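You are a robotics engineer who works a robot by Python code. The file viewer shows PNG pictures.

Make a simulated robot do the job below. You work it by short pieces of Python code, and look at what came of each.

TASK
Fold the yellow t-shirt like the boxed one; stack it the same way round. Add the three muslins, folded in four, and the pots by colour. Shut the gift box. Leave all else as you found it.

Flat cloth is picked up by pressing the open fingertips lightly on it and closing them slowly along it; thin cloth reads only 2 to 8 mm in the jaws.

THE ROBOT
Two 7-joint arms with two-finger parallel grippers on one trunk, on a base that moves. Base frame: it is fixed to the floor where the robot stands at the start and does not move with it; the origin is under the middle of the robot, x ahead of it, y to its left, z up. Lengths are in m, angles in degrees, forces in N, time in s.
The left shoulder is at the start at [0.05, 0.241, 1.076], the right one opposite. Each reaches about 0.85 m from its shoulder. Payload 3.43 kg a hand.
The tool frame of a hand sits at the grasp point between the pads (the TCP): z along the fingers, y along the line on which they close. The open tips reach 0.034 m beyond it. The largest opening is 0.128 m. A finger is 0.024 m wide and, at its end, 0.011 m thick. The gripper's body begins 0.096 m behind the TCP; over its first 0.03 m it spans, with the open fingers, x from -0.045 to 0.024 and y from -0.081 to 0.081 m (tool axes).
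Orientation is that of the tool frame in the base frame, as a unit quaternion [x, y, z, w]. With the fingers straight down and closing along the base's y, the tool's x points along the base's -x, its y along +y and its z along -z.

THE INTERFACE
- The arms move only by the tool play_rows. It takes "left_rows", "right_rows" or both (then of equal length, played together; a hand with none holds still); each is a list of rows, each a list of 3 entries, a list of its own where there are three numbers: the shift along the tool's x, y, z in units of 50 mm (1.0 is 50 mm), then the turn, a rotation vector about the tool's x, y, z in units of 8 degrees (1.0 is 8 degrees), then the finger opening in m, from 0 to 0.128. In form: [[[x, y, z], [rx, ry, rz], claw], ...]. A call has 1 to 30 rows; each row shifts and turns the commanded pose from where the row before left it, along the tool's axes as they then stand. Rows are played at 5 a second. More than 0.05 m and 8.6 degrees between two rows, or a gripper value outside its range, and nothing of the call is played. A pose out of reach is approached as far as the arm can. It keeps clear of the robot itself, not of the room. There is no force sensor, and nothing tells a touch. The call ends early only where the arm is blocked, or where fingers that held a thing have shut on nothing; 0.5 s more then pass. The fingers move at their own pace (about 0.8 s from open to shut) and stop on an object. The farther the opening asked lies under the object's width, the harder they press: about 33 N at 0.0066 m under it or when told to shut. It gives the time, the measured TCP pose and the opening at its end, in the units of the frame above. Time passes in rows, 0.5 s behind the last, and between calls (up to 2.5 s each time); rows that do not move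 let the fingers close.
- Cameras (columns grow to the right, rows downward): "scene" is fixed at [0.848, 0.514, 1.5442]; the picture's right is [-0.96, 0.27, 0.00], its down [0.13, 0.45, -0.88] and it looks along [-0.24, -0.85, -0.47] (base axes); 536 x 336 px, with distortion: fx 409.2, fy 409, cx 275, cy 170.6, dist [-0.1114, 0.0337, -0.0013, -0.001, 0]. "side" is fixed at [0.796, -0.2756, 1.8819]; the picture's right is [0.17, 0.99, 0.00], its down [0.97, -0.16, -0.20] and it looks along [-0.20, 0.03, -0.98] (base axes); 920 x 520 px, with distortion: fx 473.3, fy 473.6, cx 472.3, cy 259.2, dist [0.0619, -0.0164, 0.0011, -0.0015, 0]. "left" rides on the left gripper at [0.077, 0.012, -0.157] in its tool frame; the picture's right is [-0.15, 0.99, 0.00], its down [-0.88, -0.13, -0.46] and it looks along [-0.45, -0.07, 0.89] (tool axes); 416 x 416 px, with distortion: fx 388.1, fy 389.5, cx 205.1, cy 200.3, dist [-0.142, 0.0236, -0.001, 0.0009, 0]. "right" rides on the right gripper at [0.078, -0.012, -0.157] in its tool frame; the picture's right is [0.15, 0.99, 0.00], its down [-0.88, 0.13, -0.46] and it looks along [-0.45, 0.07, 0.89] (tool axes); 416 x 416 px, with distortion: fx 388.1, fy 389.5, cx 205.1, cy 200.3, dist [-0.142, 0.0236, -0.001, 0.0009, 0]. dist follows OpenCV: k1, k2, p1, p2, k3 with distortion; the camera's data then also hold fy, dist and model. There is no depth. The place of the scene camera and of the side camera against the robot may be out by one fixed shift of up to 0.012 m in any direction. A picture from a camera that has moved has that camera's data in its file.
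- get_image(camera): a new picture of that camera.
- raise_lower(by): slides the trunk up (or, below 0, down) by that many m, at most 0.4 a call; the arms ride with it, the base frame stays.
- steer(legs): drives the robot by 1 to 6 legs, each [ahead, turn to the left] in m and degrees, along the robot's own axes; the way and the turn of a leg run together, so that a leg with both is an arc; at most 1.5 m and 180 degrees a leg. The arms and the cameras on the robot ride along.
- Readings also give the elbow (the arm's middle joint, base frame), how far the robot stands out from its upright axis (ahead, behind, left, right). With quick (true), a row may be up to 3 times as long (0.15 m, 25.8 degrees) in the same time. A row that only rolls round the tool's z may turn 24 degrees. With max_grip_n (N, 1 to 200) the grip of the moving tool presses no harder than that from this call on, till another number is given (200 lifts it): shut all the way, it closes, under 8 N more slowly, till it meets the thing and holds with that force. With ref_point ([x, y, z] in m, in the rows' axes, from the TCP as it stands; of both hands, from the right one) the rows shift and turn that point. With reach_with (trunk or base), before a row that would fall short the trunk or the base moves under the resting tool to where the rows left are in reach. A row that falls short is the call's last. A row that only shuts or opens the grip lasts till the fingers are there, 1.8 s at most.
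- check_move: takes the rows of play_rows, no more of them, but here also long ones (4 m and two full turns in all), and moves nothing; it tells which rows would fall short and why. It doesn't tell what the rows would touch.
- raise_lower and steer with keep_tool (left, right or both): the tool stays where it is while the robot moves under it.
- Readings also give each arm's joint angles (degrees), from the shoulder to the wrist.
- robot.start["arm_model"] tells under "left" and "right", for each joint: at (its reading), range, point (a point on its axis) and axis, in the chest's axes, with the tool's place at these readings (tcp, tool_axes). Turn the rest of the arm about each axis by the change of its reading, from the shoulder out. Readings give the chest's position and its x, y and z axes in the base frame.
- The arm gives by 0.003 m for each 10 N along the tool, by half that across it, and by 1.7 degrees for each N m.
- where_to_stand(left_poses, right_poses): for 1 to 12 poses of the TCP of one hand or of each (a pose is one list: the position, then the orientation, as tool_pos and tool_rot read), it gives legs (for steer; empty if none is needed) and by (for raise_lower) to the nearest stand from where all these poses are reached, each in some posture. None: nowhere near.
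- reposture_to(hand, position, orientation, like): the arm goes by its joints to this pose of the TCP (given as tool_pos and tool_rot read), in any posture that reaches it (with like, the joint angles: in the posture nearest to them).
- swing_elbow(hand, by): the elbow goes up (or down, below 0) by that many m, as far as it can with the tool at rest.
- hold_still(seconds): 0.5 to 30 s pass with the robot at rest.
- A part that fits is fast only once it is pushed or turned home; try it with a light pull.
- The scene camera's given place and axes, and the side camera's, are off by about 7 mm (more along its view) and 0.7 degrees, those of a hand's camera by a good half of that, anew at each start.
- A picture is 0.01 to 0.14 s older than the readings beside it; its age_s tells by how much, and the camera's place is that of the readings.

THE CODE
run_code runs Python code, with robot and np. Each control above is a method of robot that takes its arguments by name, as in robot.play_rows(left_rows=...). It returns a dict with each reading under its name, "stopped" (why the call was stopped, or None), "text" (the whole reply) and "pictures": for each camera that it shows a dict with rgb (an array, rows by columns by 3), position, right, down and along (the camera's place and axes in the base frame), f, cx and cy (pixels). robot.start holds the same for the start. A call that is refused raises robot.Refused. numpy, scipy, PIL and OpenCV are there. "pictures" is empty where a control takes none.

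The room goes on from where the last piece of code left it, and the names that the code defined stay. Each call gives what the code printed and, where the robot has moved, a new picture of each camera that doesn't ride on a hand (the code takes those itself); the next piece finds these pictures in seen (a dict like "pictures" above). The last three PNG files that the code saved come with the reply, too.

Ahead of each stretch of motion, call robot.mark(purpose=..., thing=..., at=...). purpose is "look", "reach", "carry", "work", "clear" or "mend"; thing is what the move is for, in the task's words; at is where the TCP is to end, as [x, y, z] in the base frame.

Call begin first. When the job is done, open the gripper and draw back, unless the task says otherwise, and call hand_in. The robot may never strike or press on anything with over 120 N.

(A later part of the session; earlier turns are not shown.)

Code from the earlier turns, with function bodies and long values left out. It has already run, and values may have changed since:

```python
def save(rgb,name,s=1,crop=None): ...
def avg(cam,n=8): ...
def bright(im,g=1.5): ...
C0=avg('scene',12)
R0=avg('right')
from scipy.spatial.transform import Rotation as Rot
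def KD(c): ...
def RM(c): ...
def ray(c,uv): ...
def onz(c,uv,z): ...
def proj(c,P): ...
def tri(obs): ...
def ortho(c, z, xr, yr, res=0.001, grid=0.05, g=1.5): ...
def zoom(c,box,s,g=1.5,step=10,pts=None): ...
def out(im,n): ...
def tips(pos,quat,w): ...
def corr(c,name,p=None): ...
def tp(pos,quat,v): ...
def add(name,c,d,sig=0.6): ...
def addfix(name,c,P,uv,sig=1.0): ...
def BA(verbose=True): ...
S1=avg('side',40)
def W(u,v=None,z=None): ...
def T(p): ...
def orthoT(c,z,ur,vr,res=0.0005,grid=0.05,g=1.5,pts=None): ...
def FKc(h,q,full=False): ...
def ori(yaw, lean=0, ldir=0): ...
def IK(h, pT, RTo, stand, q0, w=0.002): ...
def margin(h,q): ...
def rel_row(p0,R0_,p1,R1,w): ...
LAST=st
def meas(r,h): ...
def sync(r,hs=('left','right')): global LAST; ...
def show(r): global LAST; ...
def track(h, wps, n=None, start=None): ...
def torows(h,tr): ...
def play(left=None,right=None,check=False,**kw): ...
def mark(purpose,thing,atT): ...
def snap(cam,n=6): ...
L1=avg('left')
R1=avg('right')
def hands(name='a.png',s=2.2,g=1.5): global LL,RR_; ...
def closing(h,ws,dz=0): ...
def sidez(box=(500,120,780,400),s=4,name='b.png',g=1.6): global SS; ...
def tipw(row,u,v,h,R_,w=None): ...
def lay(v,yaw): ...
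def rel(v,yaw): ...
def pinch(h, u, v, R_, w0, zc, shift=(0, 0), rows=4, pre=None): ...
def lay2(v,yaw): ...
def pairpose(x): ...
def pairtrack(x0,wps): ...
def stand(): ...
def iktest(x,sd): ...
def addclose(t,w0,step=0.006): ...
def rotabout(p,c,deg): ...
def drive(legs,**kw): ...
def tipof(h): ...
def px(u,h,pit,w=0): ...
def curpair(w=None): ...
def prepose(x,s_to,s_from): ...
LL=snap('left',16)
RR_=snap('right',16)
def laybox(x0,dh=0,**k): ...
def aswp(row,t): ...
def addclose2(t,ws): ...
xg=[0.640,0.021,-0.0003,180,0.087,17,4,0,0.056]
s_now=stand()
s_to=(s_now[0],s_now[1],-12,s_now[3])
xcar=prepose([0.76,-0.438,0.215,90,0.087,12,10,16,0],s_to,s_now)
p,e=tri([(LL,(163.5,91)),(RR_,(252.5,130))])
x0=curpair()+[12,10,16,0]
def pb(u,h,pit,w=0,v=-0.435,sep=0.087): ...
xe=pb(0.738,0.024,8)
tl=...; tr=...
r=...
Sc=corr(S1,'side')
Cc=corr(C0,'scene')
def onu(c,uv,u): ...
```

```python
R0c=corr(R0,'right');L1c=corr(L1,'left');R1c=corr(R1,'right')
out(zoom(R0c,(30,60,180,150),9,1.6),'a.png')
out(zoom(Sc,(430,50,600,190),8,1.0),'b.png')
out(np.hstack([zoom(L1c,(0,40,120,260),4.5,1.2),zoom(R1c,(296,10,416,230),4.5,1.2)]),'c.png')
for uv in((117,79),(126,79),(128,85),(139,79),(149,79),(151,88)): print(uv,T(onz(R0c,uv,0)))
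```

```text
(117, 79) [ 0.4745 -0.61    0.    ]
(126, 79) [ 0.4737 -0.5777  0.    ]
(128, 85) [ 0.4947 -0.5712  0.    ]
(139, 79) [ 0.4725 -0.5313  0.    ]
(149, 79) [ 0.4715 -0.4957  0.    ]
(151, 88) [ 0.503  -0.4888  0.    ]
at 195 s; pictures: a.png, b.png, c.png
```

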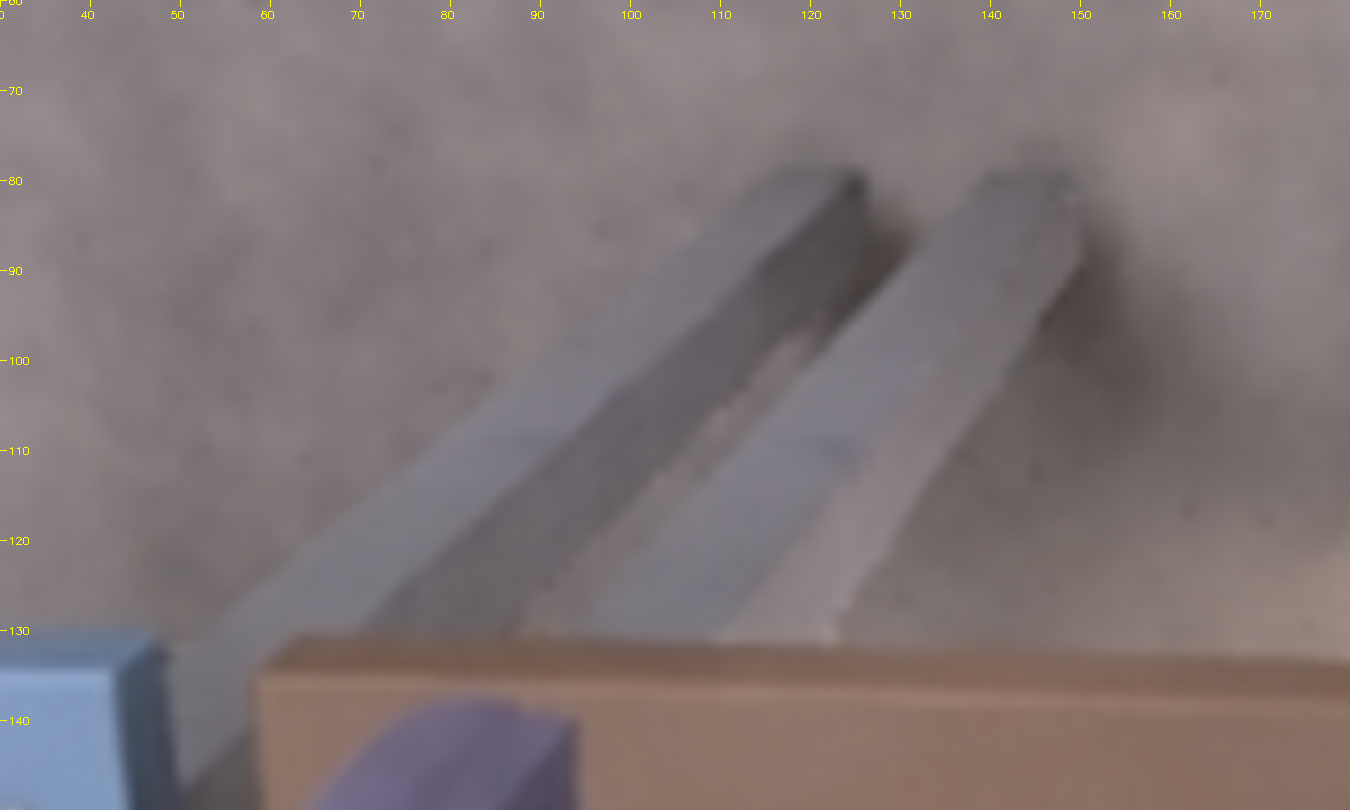

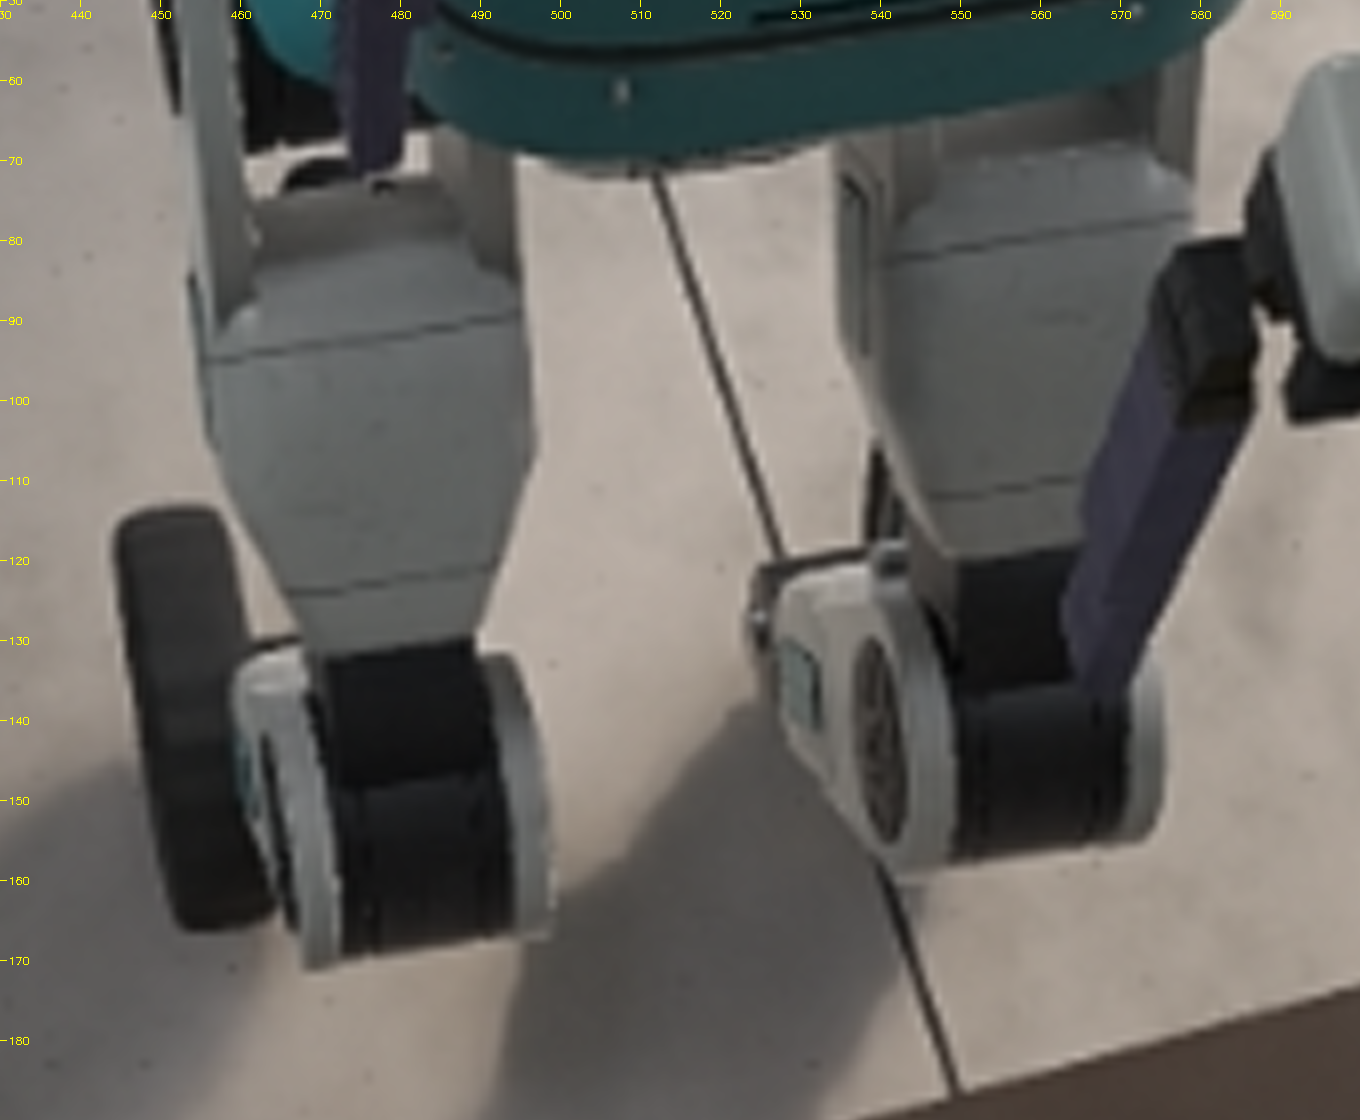

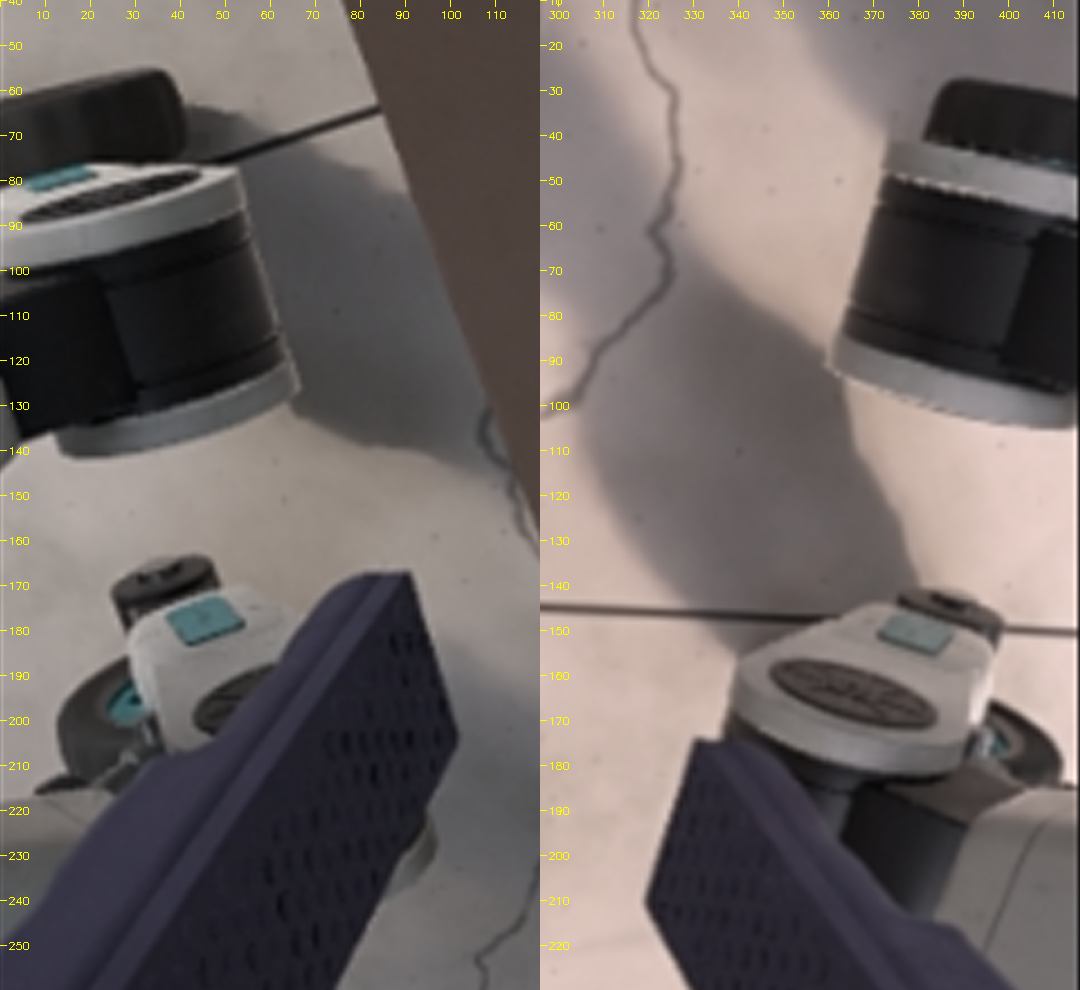

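```python
print(tri([(Sc,(468,171)),(R1c,(373,43))]),tri([(Sc,(499,167)),(R1c,(360,91))]),tri([(Sc,(541,160.5)),(L1c,(66,126)),(R1c,(339,159))]),tri([(Sc,(574,155)),(L1c,(53,77))]),sep='\n')
print(onz(Sc,(452,166),0.1),onz(Sc,(444.5,115),0.1))
```

```text
(array([ 0.1604, -0.1769,  0.2906]), [array([ 0. , -0.2]), array([-0.3, -0.2])])
(array([ 0.251 , -0.0951,  0.5091]), [array([-0.1,  0.1]), array([0. , 0.2])])
(array([0.1906, 0.0749, 0.3646]), [array([ 1.3, -1. ]), array([ 1.6, -0. ]), array([ 0.7, -1.6])])
(array([0.1928, 0.1835, 0.3697]), [array([-0. , -0.5]), array([ 0.7, -0.1])])
[ 0.0539 -0.2247  0.1   ] [-0.1677 -0.2204  0.1   ]
at 195 s; pictures: none, as the robot has not moved
```

```python
def simlegs(s,legs,n=20):
    u,v,hd=s[:3];o=[(u,v,hd)]
    for a,t in legs:
        for i in range(n):
            hm=np.radians(hd+t/n/2);u+=a/n*np.cos(hm);v+=a/n*np.sin(hm);hd+=t/n;o.append((u,v,hd))
    return np.array(o)
FOOT=np.array([(0.21,0.19),(0.21,0.07),(0.21,0.13),(0.21,-0.07),(0.21,-0.13),(0.21,-0.19),(0.06,0.235),(0.06,-0.235),(-0.17,0.235),(-0.17,-0.235),(-0.28,0.14),(-0.28,-0.14)])
def clearance(path):
    m=9
    for u,v,hd in path:
        a=np.radians(hd);p=FOOT@np.array([[np.cos(a),np.sin(a)],[-np.sin(a),np.cos(a)]])+[u,v]
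        du=np.maximum(np.maximum(0.47-p[:,0],p[:,0]-0.51),0);dv=np.maximum(np.maximum(-0.612-p[:,1],p[:,1]+0.488),0)
        m=min(m,np.hypot(du,dv).min())
    return m
def xform(pose,s_to,s_from):
    Rz=Rot.from_euler('z',s_from[2]-s_to[2],degrees=True)
    p=Rz.apply(pose[0]-np.array([s_to[0],s_to[1],0]))+np.array([s_from[0],s_from[1],0]);return (p,Rz*pose[1],pose[2])
legs=[[-0.08,-35],[0.05,-48],[0.46,0],[0.08,67]]
pa=simlegs(stand(),legs);print(pa[::20].round(3),clearance(pa))
Wst=tuple(pa[-1])+(1.077,)
pl=tipw(0,0.608,-0.912,0.125,ori(90),0.04)[1:];pr=tipw(0,0.68,-1.06,0.25,ori(-78,50,192),0.04)[1:]
for h,p in(('left',pl),('right',pr)): print(h,IK(h,p[0],p[1],Wst,np.array(LAST[h+'_joint angles']),0.001))
for x in([0.608,-1.027,0,90,0.235,0,0,0,0],[0.68,-1.027,0.14,90,0.235,0,0,10,0],[0.53,-1.027,0.01,90,0.235,0,0,16,0]):
    print(x);iktest(x,Wst)
for x in([0.585,-1.027,0,0,0.09,4,17,0,0],):
    o=pairpose(x);print(IK('left',o['left'][0],o['left'][1],Wst,np.array([95,-5,-98,50,104,-86,-104.])),IK('right',o['right'][0],o['right'][1],Wst,np.array([95,40,-98,120,80,-80,60.])))
```

```text
[[  0.232  -0.191 -11.9  ]
 [  0.163  -0.153 -46.9  ]
 [  0.179  -0.198 -94.9  ]
 [  0.14   -0.657 -94.9  ]
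 [  0.176  -0.723 -27.9  ]] 0.04567935636828652
left (array([ 113.8816,   14.7751, -101.3736,   83.2641,  113.4639,  -88.1349,    3.6827]), np.float64(4.417855663822541e-06), array([ 0.609 , -0.6114,  1.1968]))
right (array([104.1448,  42.2804, -81.761 ,  99.8816,  85.6168, -58.5817, -66.8803]), np.float64(3.70406593416389e-07), array([ 0.2241, -1.2407,  1.139 ]))
[0.608, -1.027, 0, 90, 0.235, 0, 0, 0, 0]
   left [  97.   17. -100.   88.   97.  -82.    8.] 0.0 m 33 [ 0.63 -0.61  1.11]
   right [  95.   24. -101.   66.   98.  -84.  -77.] 0.0 m 31 [ 0.31 -1.19  1.1 ]
[0.68, -1.027, 0.14, 90, 0.235, 0, 0, 10, 0]
   left [ 116.   15. -104.   78.  106.  -88.   -2.] 0.0 m 27 [ 0.61 -0.61  1.21]
   right [107.  15. -99.  49. 104. -87. -85.] 0.0 m 28 [ 0.34 -1.15  1.16]
[0.53, -1.027, 0.01, 90, 0.235, 0, 0, 16, 0]
   left [ 105.    6. -105.  107.   88.  -82.   38.] 0.0 m 29 [ 0.6  -0.66  1.15]
   right [ 92.  52. -94. 107.  83. -73. -62.] 0.0 m 37 [ 0.18 -1.26  1.08]
(array([  91.7859,   -9.6602,  -96.7625,   40.6696,  100.4201,  -87.5852, -102.2509]), np.float64(4.409587607926356e-05), array([ 0.5668, -0.738 ,  1.0841])) (array([ 91.9218,  39.0078, -95.8069, 115.26  ,  76.2739, -74.1144,  50.6776]), np.float64(7.58987380920366e-07), array([ 0.2473, -1.2369,  1.0834]))
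at 195 s; pictures: none, as the robot has not moved
```

```python
a,b=pairtrack(xe,[(2,pb(0.738,0.028,8,0.024)),(4,pb(0.738,0.045,8,0.026)),(30,pb(0.738,0.045,8,0.026))])
pl0=xform(pl,Wst,stand());pr0=xform(pr,Wst,stand());print(pl0[0],pr0[0])
tl=track('left',[aswp(2,a[1]),aswp(4,a[3]),tipw(9,0.728,-0.365,0.115,ori(93,9,125),0.03),aswp(18,pl0)])
tr=track('right',[aswp(2,b[1]),aswp(4,b[3]),tipw(9,0.74,-0.478,0.125,ori(-86,14,215),0.035),aswp(20,pr0)])
r=play(tl,tr,check=True)
if 'every row' in r['text']:
    mark('clear','cream muslin',tl[-1][0])
    r=play(tl,tr)
    SS=snap('side',8);out(zoom(SS,(350,260,580,460),6,1.6,20),'b.png')
    mark('look','third muslin',pr[0])
    r=drive(legs);print(stand(),tipof('left'),tipof('right'))
    LL=snap('left',12);RR_=snap('right',12)
    out(zoom(LL,(0,0,416,330),3,1.3,20),'a.png');out(np.rot90(zoom(RR_,(0,0,416,330),3.5,1.5,20),-1),'c.png')
```

```text
[ 0.6992 -0.2538  0.959 ] [ 0.7862 -0.3884  1.0719]
left rows 20 max step 0.38 max turn 0.29
right rows 20 max step 0.39 max turn 0.7
every row is in reach
t 199.4 stopped None base [0.2513, -0.165, -5.7] chest z 1.0768
  left [ 0.6997 -0.2536  0.9589] err mm [ 0.5  0.2 -0.1] rot err [-0.1  0.1 -0. ] w 0.0395 q [ 102   16  -85   83  101 -100    7]
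  right [ 0.7863 -0.389   1.0718] err mm [ 0.1 -0.6 -0.1] rot err [ 0.   0.1 -0.1] w 0.0388 q [111  43 -91 100  90 -54 -67]
t 208.9 stopped None base [0.2578, -0.6924, -21.6] chest z 1.0768
  left [ 0.6115 -0.9089  0.9588] err mm [0. 0. 0.] rot err [0. 0. 0.] w 0.0395 q [ 102   15  -85   83  101 -100    7]
  right [ 0.6582 -1.0624  1.0716] err mm [0. 0. 0.] rot err [0. 0. 0.] w 0.0388 q [111  43 -90 100  90 -54 -66]
(np.float64(0.18151336462121265), np.float64(-0.716192361355444), -27.8, 1.0768) [ 0.6114 -0.9089  0.9248] [ 0.6836 -1.057   1.0497]
at 209 s; pictures: scene, side, b.png, a.png, c.png
```

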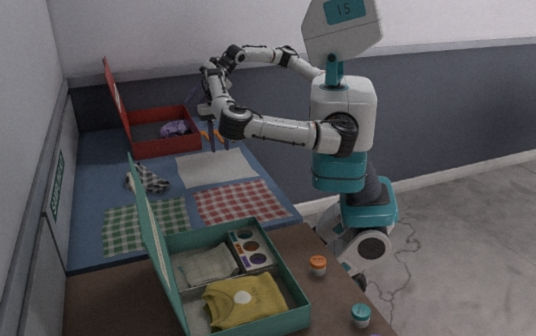

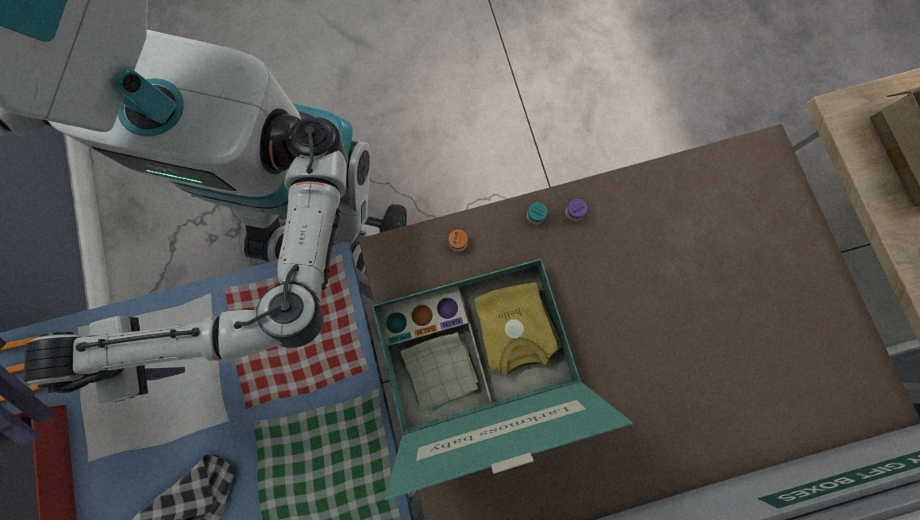

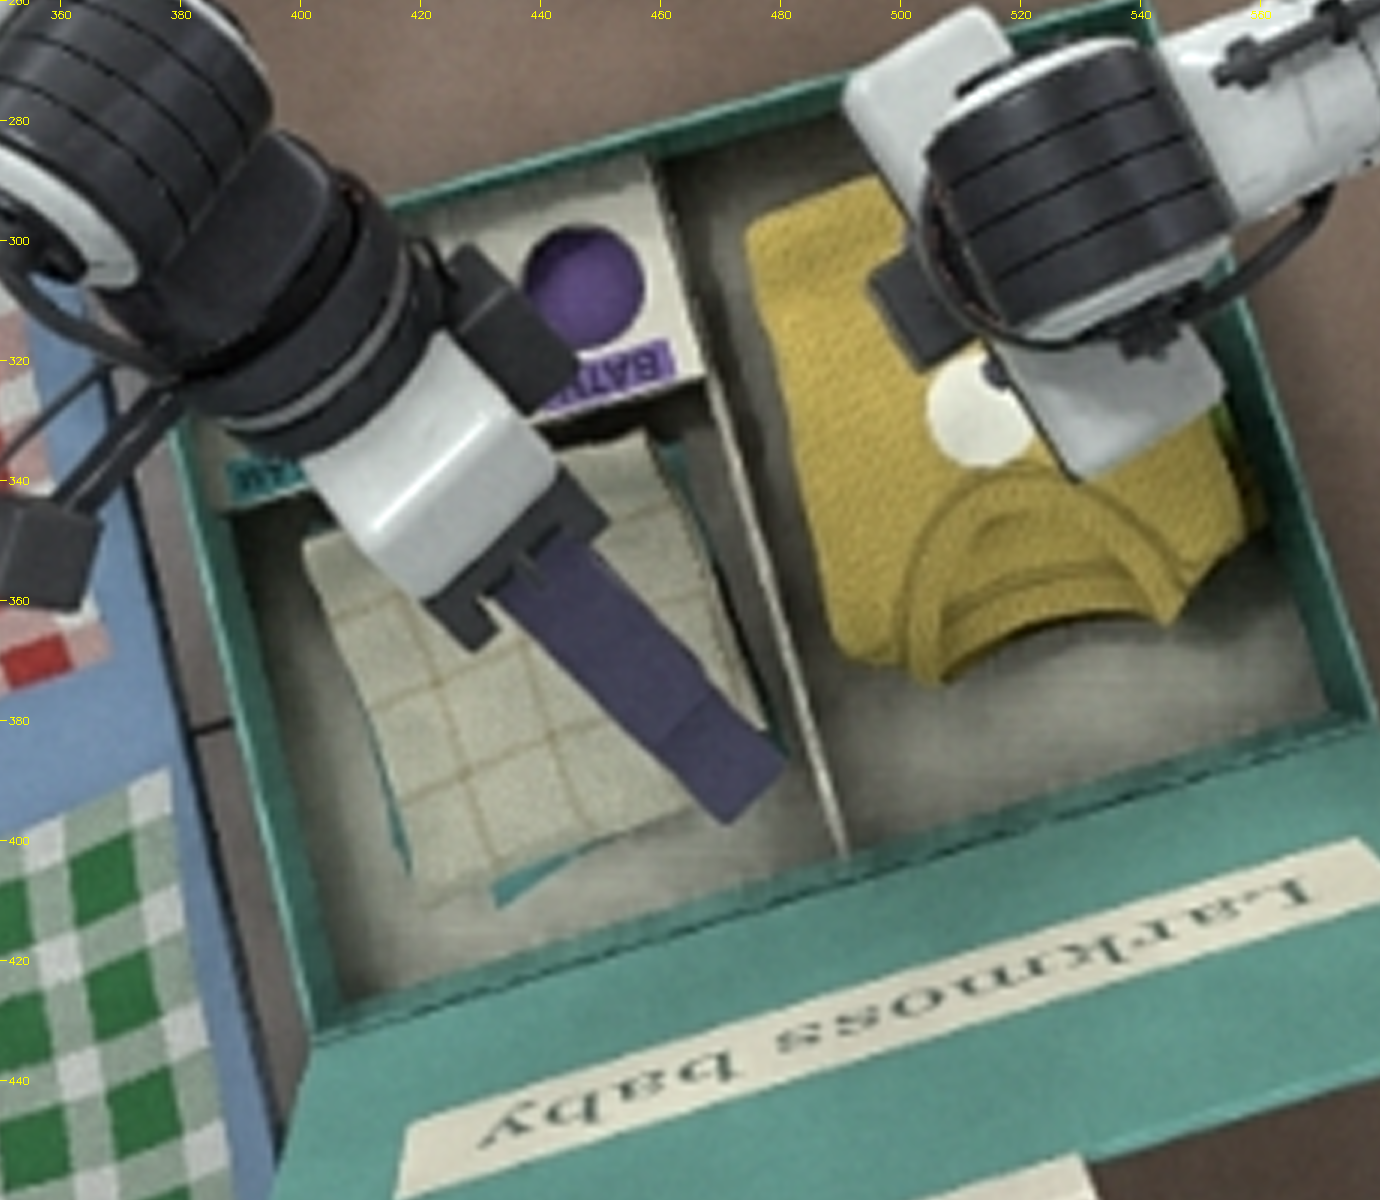

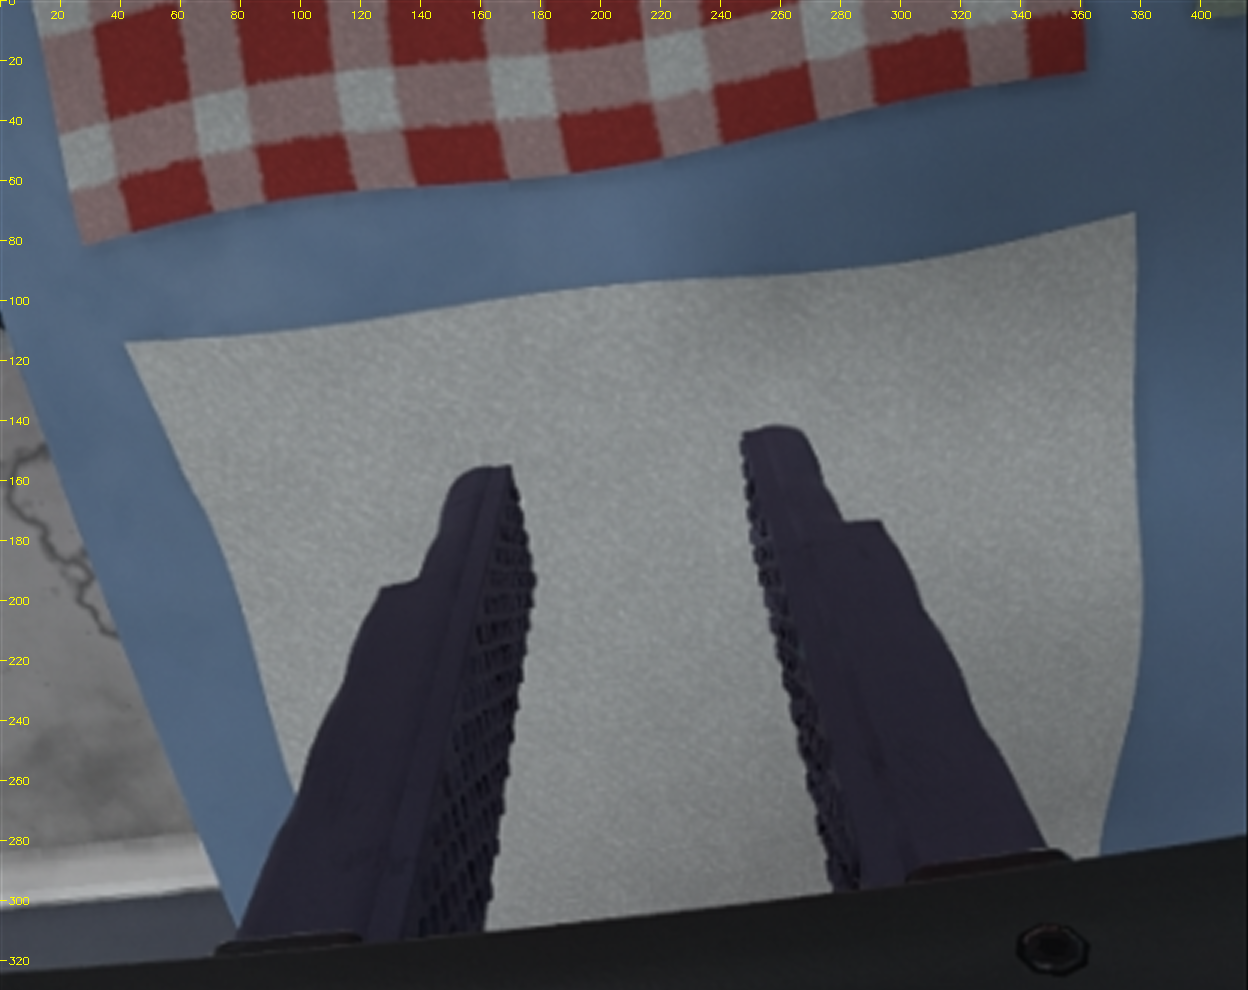

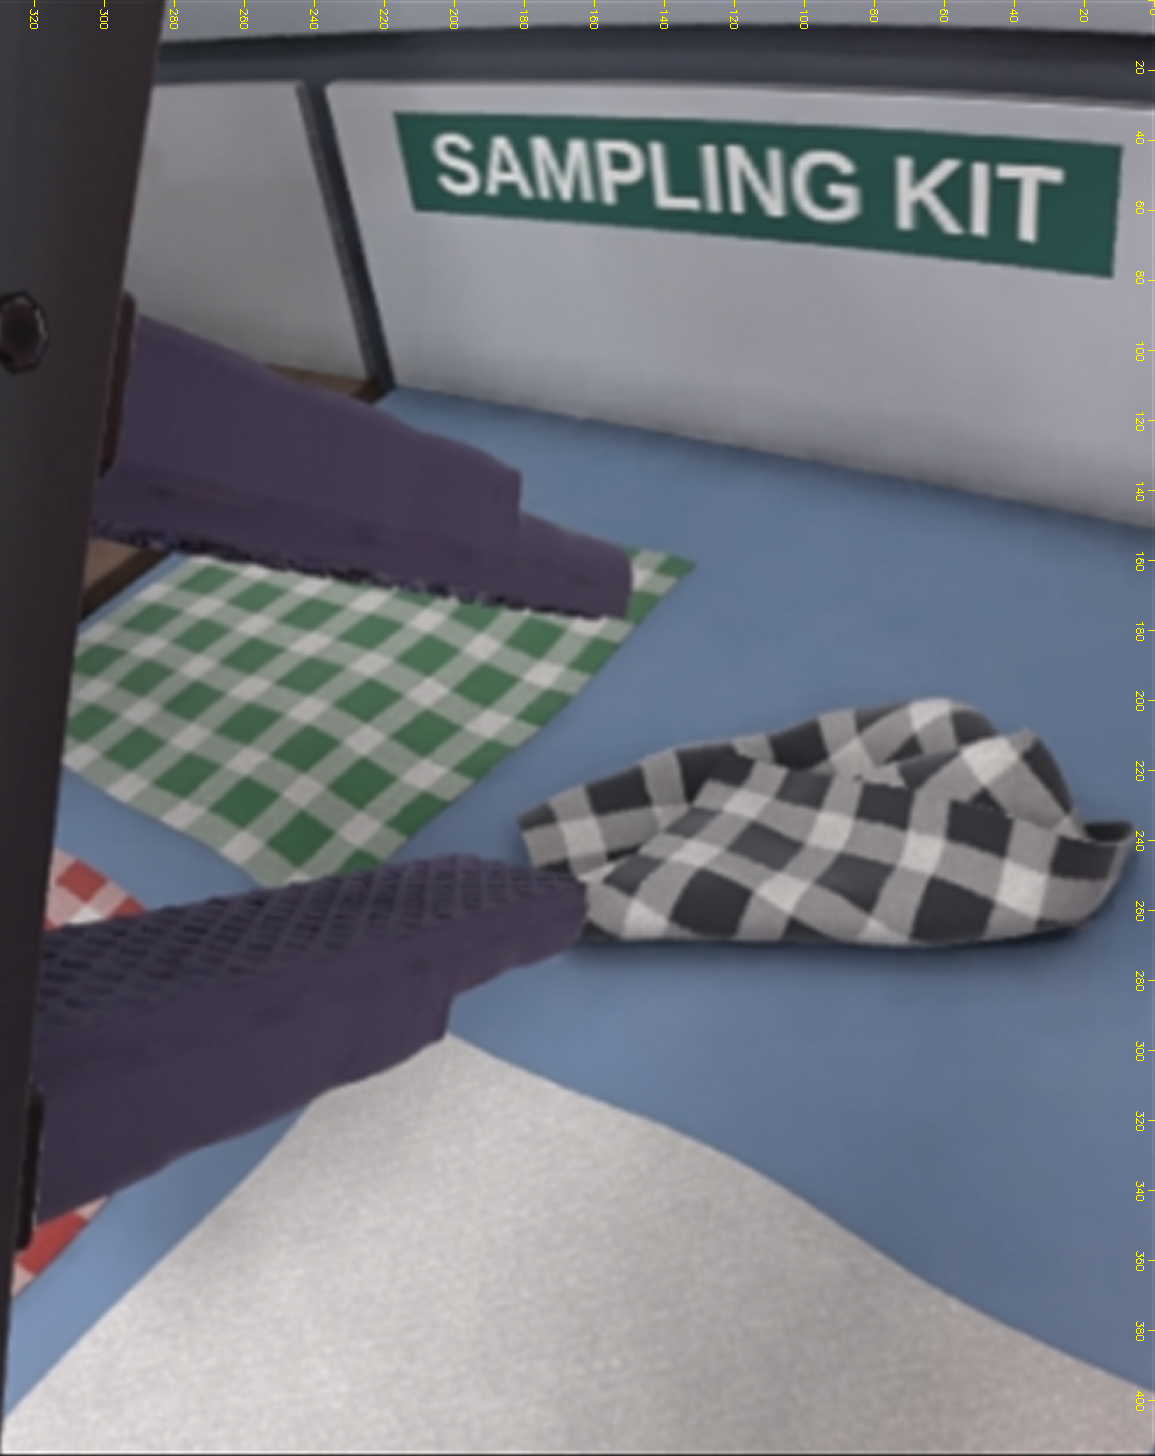

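```python
import inspect
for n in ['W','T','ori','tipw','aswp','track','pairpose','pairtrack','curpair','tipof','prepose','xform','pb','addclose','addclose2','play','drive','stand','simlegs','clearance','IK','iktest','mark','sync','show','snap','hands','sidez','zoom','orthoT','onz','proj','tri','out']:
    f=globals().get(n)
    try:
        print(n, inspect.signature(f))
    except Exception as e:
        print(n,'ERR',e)
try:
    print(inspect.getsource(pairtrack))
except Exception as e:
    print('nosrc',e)
print(stand())
print(tipof('left'),tipof('right'))
hands('h0')
```

```text
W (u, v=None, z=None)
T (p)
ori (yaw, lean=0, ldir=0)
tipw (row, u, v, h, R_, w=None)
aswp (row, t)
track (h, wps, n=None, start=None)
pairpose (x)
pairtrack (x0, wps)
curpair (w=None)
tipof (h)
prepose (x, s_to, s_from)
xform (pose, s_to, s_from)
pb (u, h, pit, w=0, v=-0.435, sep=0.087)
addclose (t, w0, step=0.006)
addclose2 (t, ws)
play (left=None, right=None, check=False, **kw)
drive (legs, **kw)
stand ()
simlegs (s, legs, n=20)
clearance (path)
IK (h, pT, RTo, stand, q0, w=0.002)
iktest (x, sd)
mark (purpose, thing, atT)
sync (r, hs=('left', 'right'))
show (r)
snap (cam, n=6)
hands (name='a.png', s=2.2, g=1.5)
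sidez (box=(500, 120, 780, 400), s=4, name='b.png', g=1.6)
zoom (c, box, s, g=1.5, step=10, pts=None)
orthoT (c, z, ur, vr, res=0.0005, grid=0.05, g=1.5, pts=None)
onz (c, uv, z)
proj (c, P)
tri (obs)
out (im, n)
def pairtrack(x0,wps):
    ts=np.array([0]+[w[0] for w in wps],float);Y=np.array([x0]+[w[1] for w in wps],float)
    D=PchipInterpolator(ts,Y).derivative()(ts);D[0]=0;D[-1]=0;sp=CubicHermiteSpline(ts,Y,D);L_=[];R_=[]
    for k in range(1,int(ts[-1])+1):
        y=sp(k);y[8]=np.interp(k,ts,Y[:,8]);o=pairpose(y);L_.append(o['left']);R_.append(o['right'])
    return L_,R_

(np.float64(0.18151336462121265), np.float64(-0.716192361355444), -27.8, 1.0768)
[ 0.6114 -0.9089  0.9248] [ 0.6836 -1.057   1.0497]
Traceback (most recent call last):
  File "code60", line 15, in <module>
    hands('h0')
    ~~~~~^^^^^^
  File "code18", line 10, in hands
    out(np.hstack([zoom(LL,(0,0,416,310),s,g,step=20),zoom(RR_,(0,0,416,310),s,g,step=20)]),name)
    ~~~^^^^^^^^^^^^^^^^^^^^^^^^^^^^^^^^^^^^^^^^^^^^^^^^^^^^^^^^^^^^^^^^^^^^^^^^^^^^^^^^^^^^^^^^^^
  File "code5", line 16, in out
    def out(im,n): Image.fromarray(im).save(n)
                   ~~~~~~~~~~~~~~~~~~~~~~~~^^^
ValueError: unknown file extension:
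at 209 s; pictures: none, as the robot has not moved
```

```python
hands('h0.png')
SS=snap('side')
out(orthoT(SS,0.8,(0.40,0.95),(-1.35,-0.25),res=0.001),'o.png')
```

```text
at 209 s; pictures: h0.png, o.png
```

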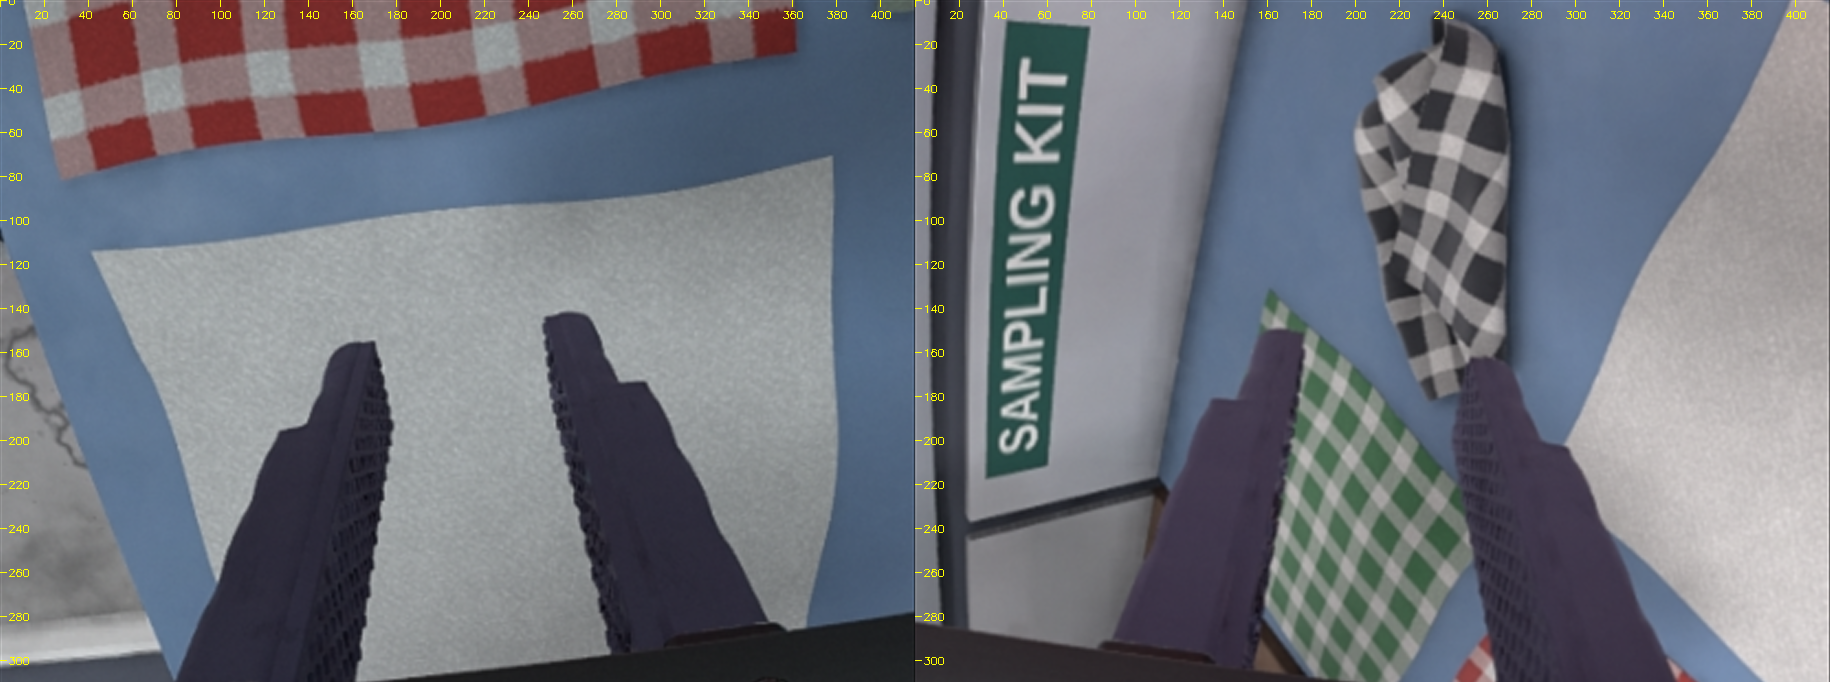

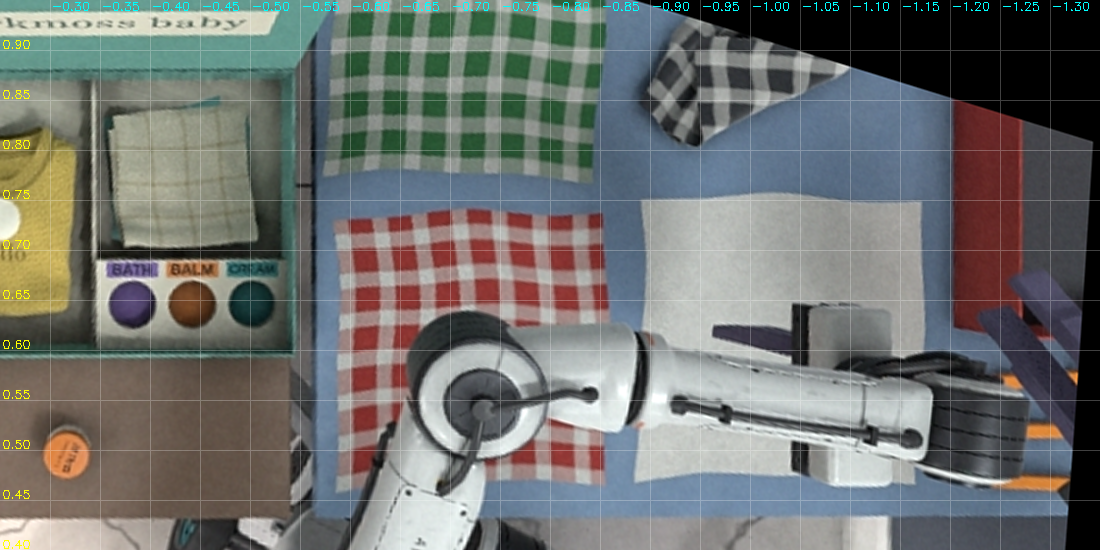

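```python
out(zoom(S1,(0,0,920,520),2,1.5,40),'s_start.png')
out(zoom(C0,(0,0,536,336),3.4,1.3,40),'c_start.png')
CC=snap('scene')
out(zoom(CC,(0,0,536,336),3.4,1.3,40),'c_now.png')
print(robot.start['text'][:1500])
```

```text
time_s: 0.0
left_tool_pos: [0.4399, 0.0264, 1.1372]
left_tool_rot: [-0.001, 1.0, 0.0, 0.0]
left_gripper_width: 0.1281
left_joint angles: [141.9, 5.1, -115.7, 65.3, -36.4, 98.1, -128.1]
left_elbow: [0.248, 0.251, 1.315]
right_tool_pos: [0.3531, -0.2647, 1.2378]
right_tool_rot: [0.001, 1.0, 0.0, 0.001]
right_gripper_width: 0.1281
right_joint angles: [-13.1, 146.6, 48.5, 77.6, 144.6, -114.7, 32.9]
right_elbow: [0.123, -0.399, 1.333]
trunk travel left (down, up): [-0.247, 0.154]
robot x, y, heading: [0.0001, -0.0011, 0.0]
stands out: [0.49, 0.28, 0.32, 0.47]
chest position: [0.0, -0.0, 1.0761]
chest axes: [[1.0, 0.0, 0.0], [0.0, 1.0, 0.0], [0.0, 0.0, 1.0]]
at 209 s; pictures: s_start.png, c_start.png, c_now.png
```

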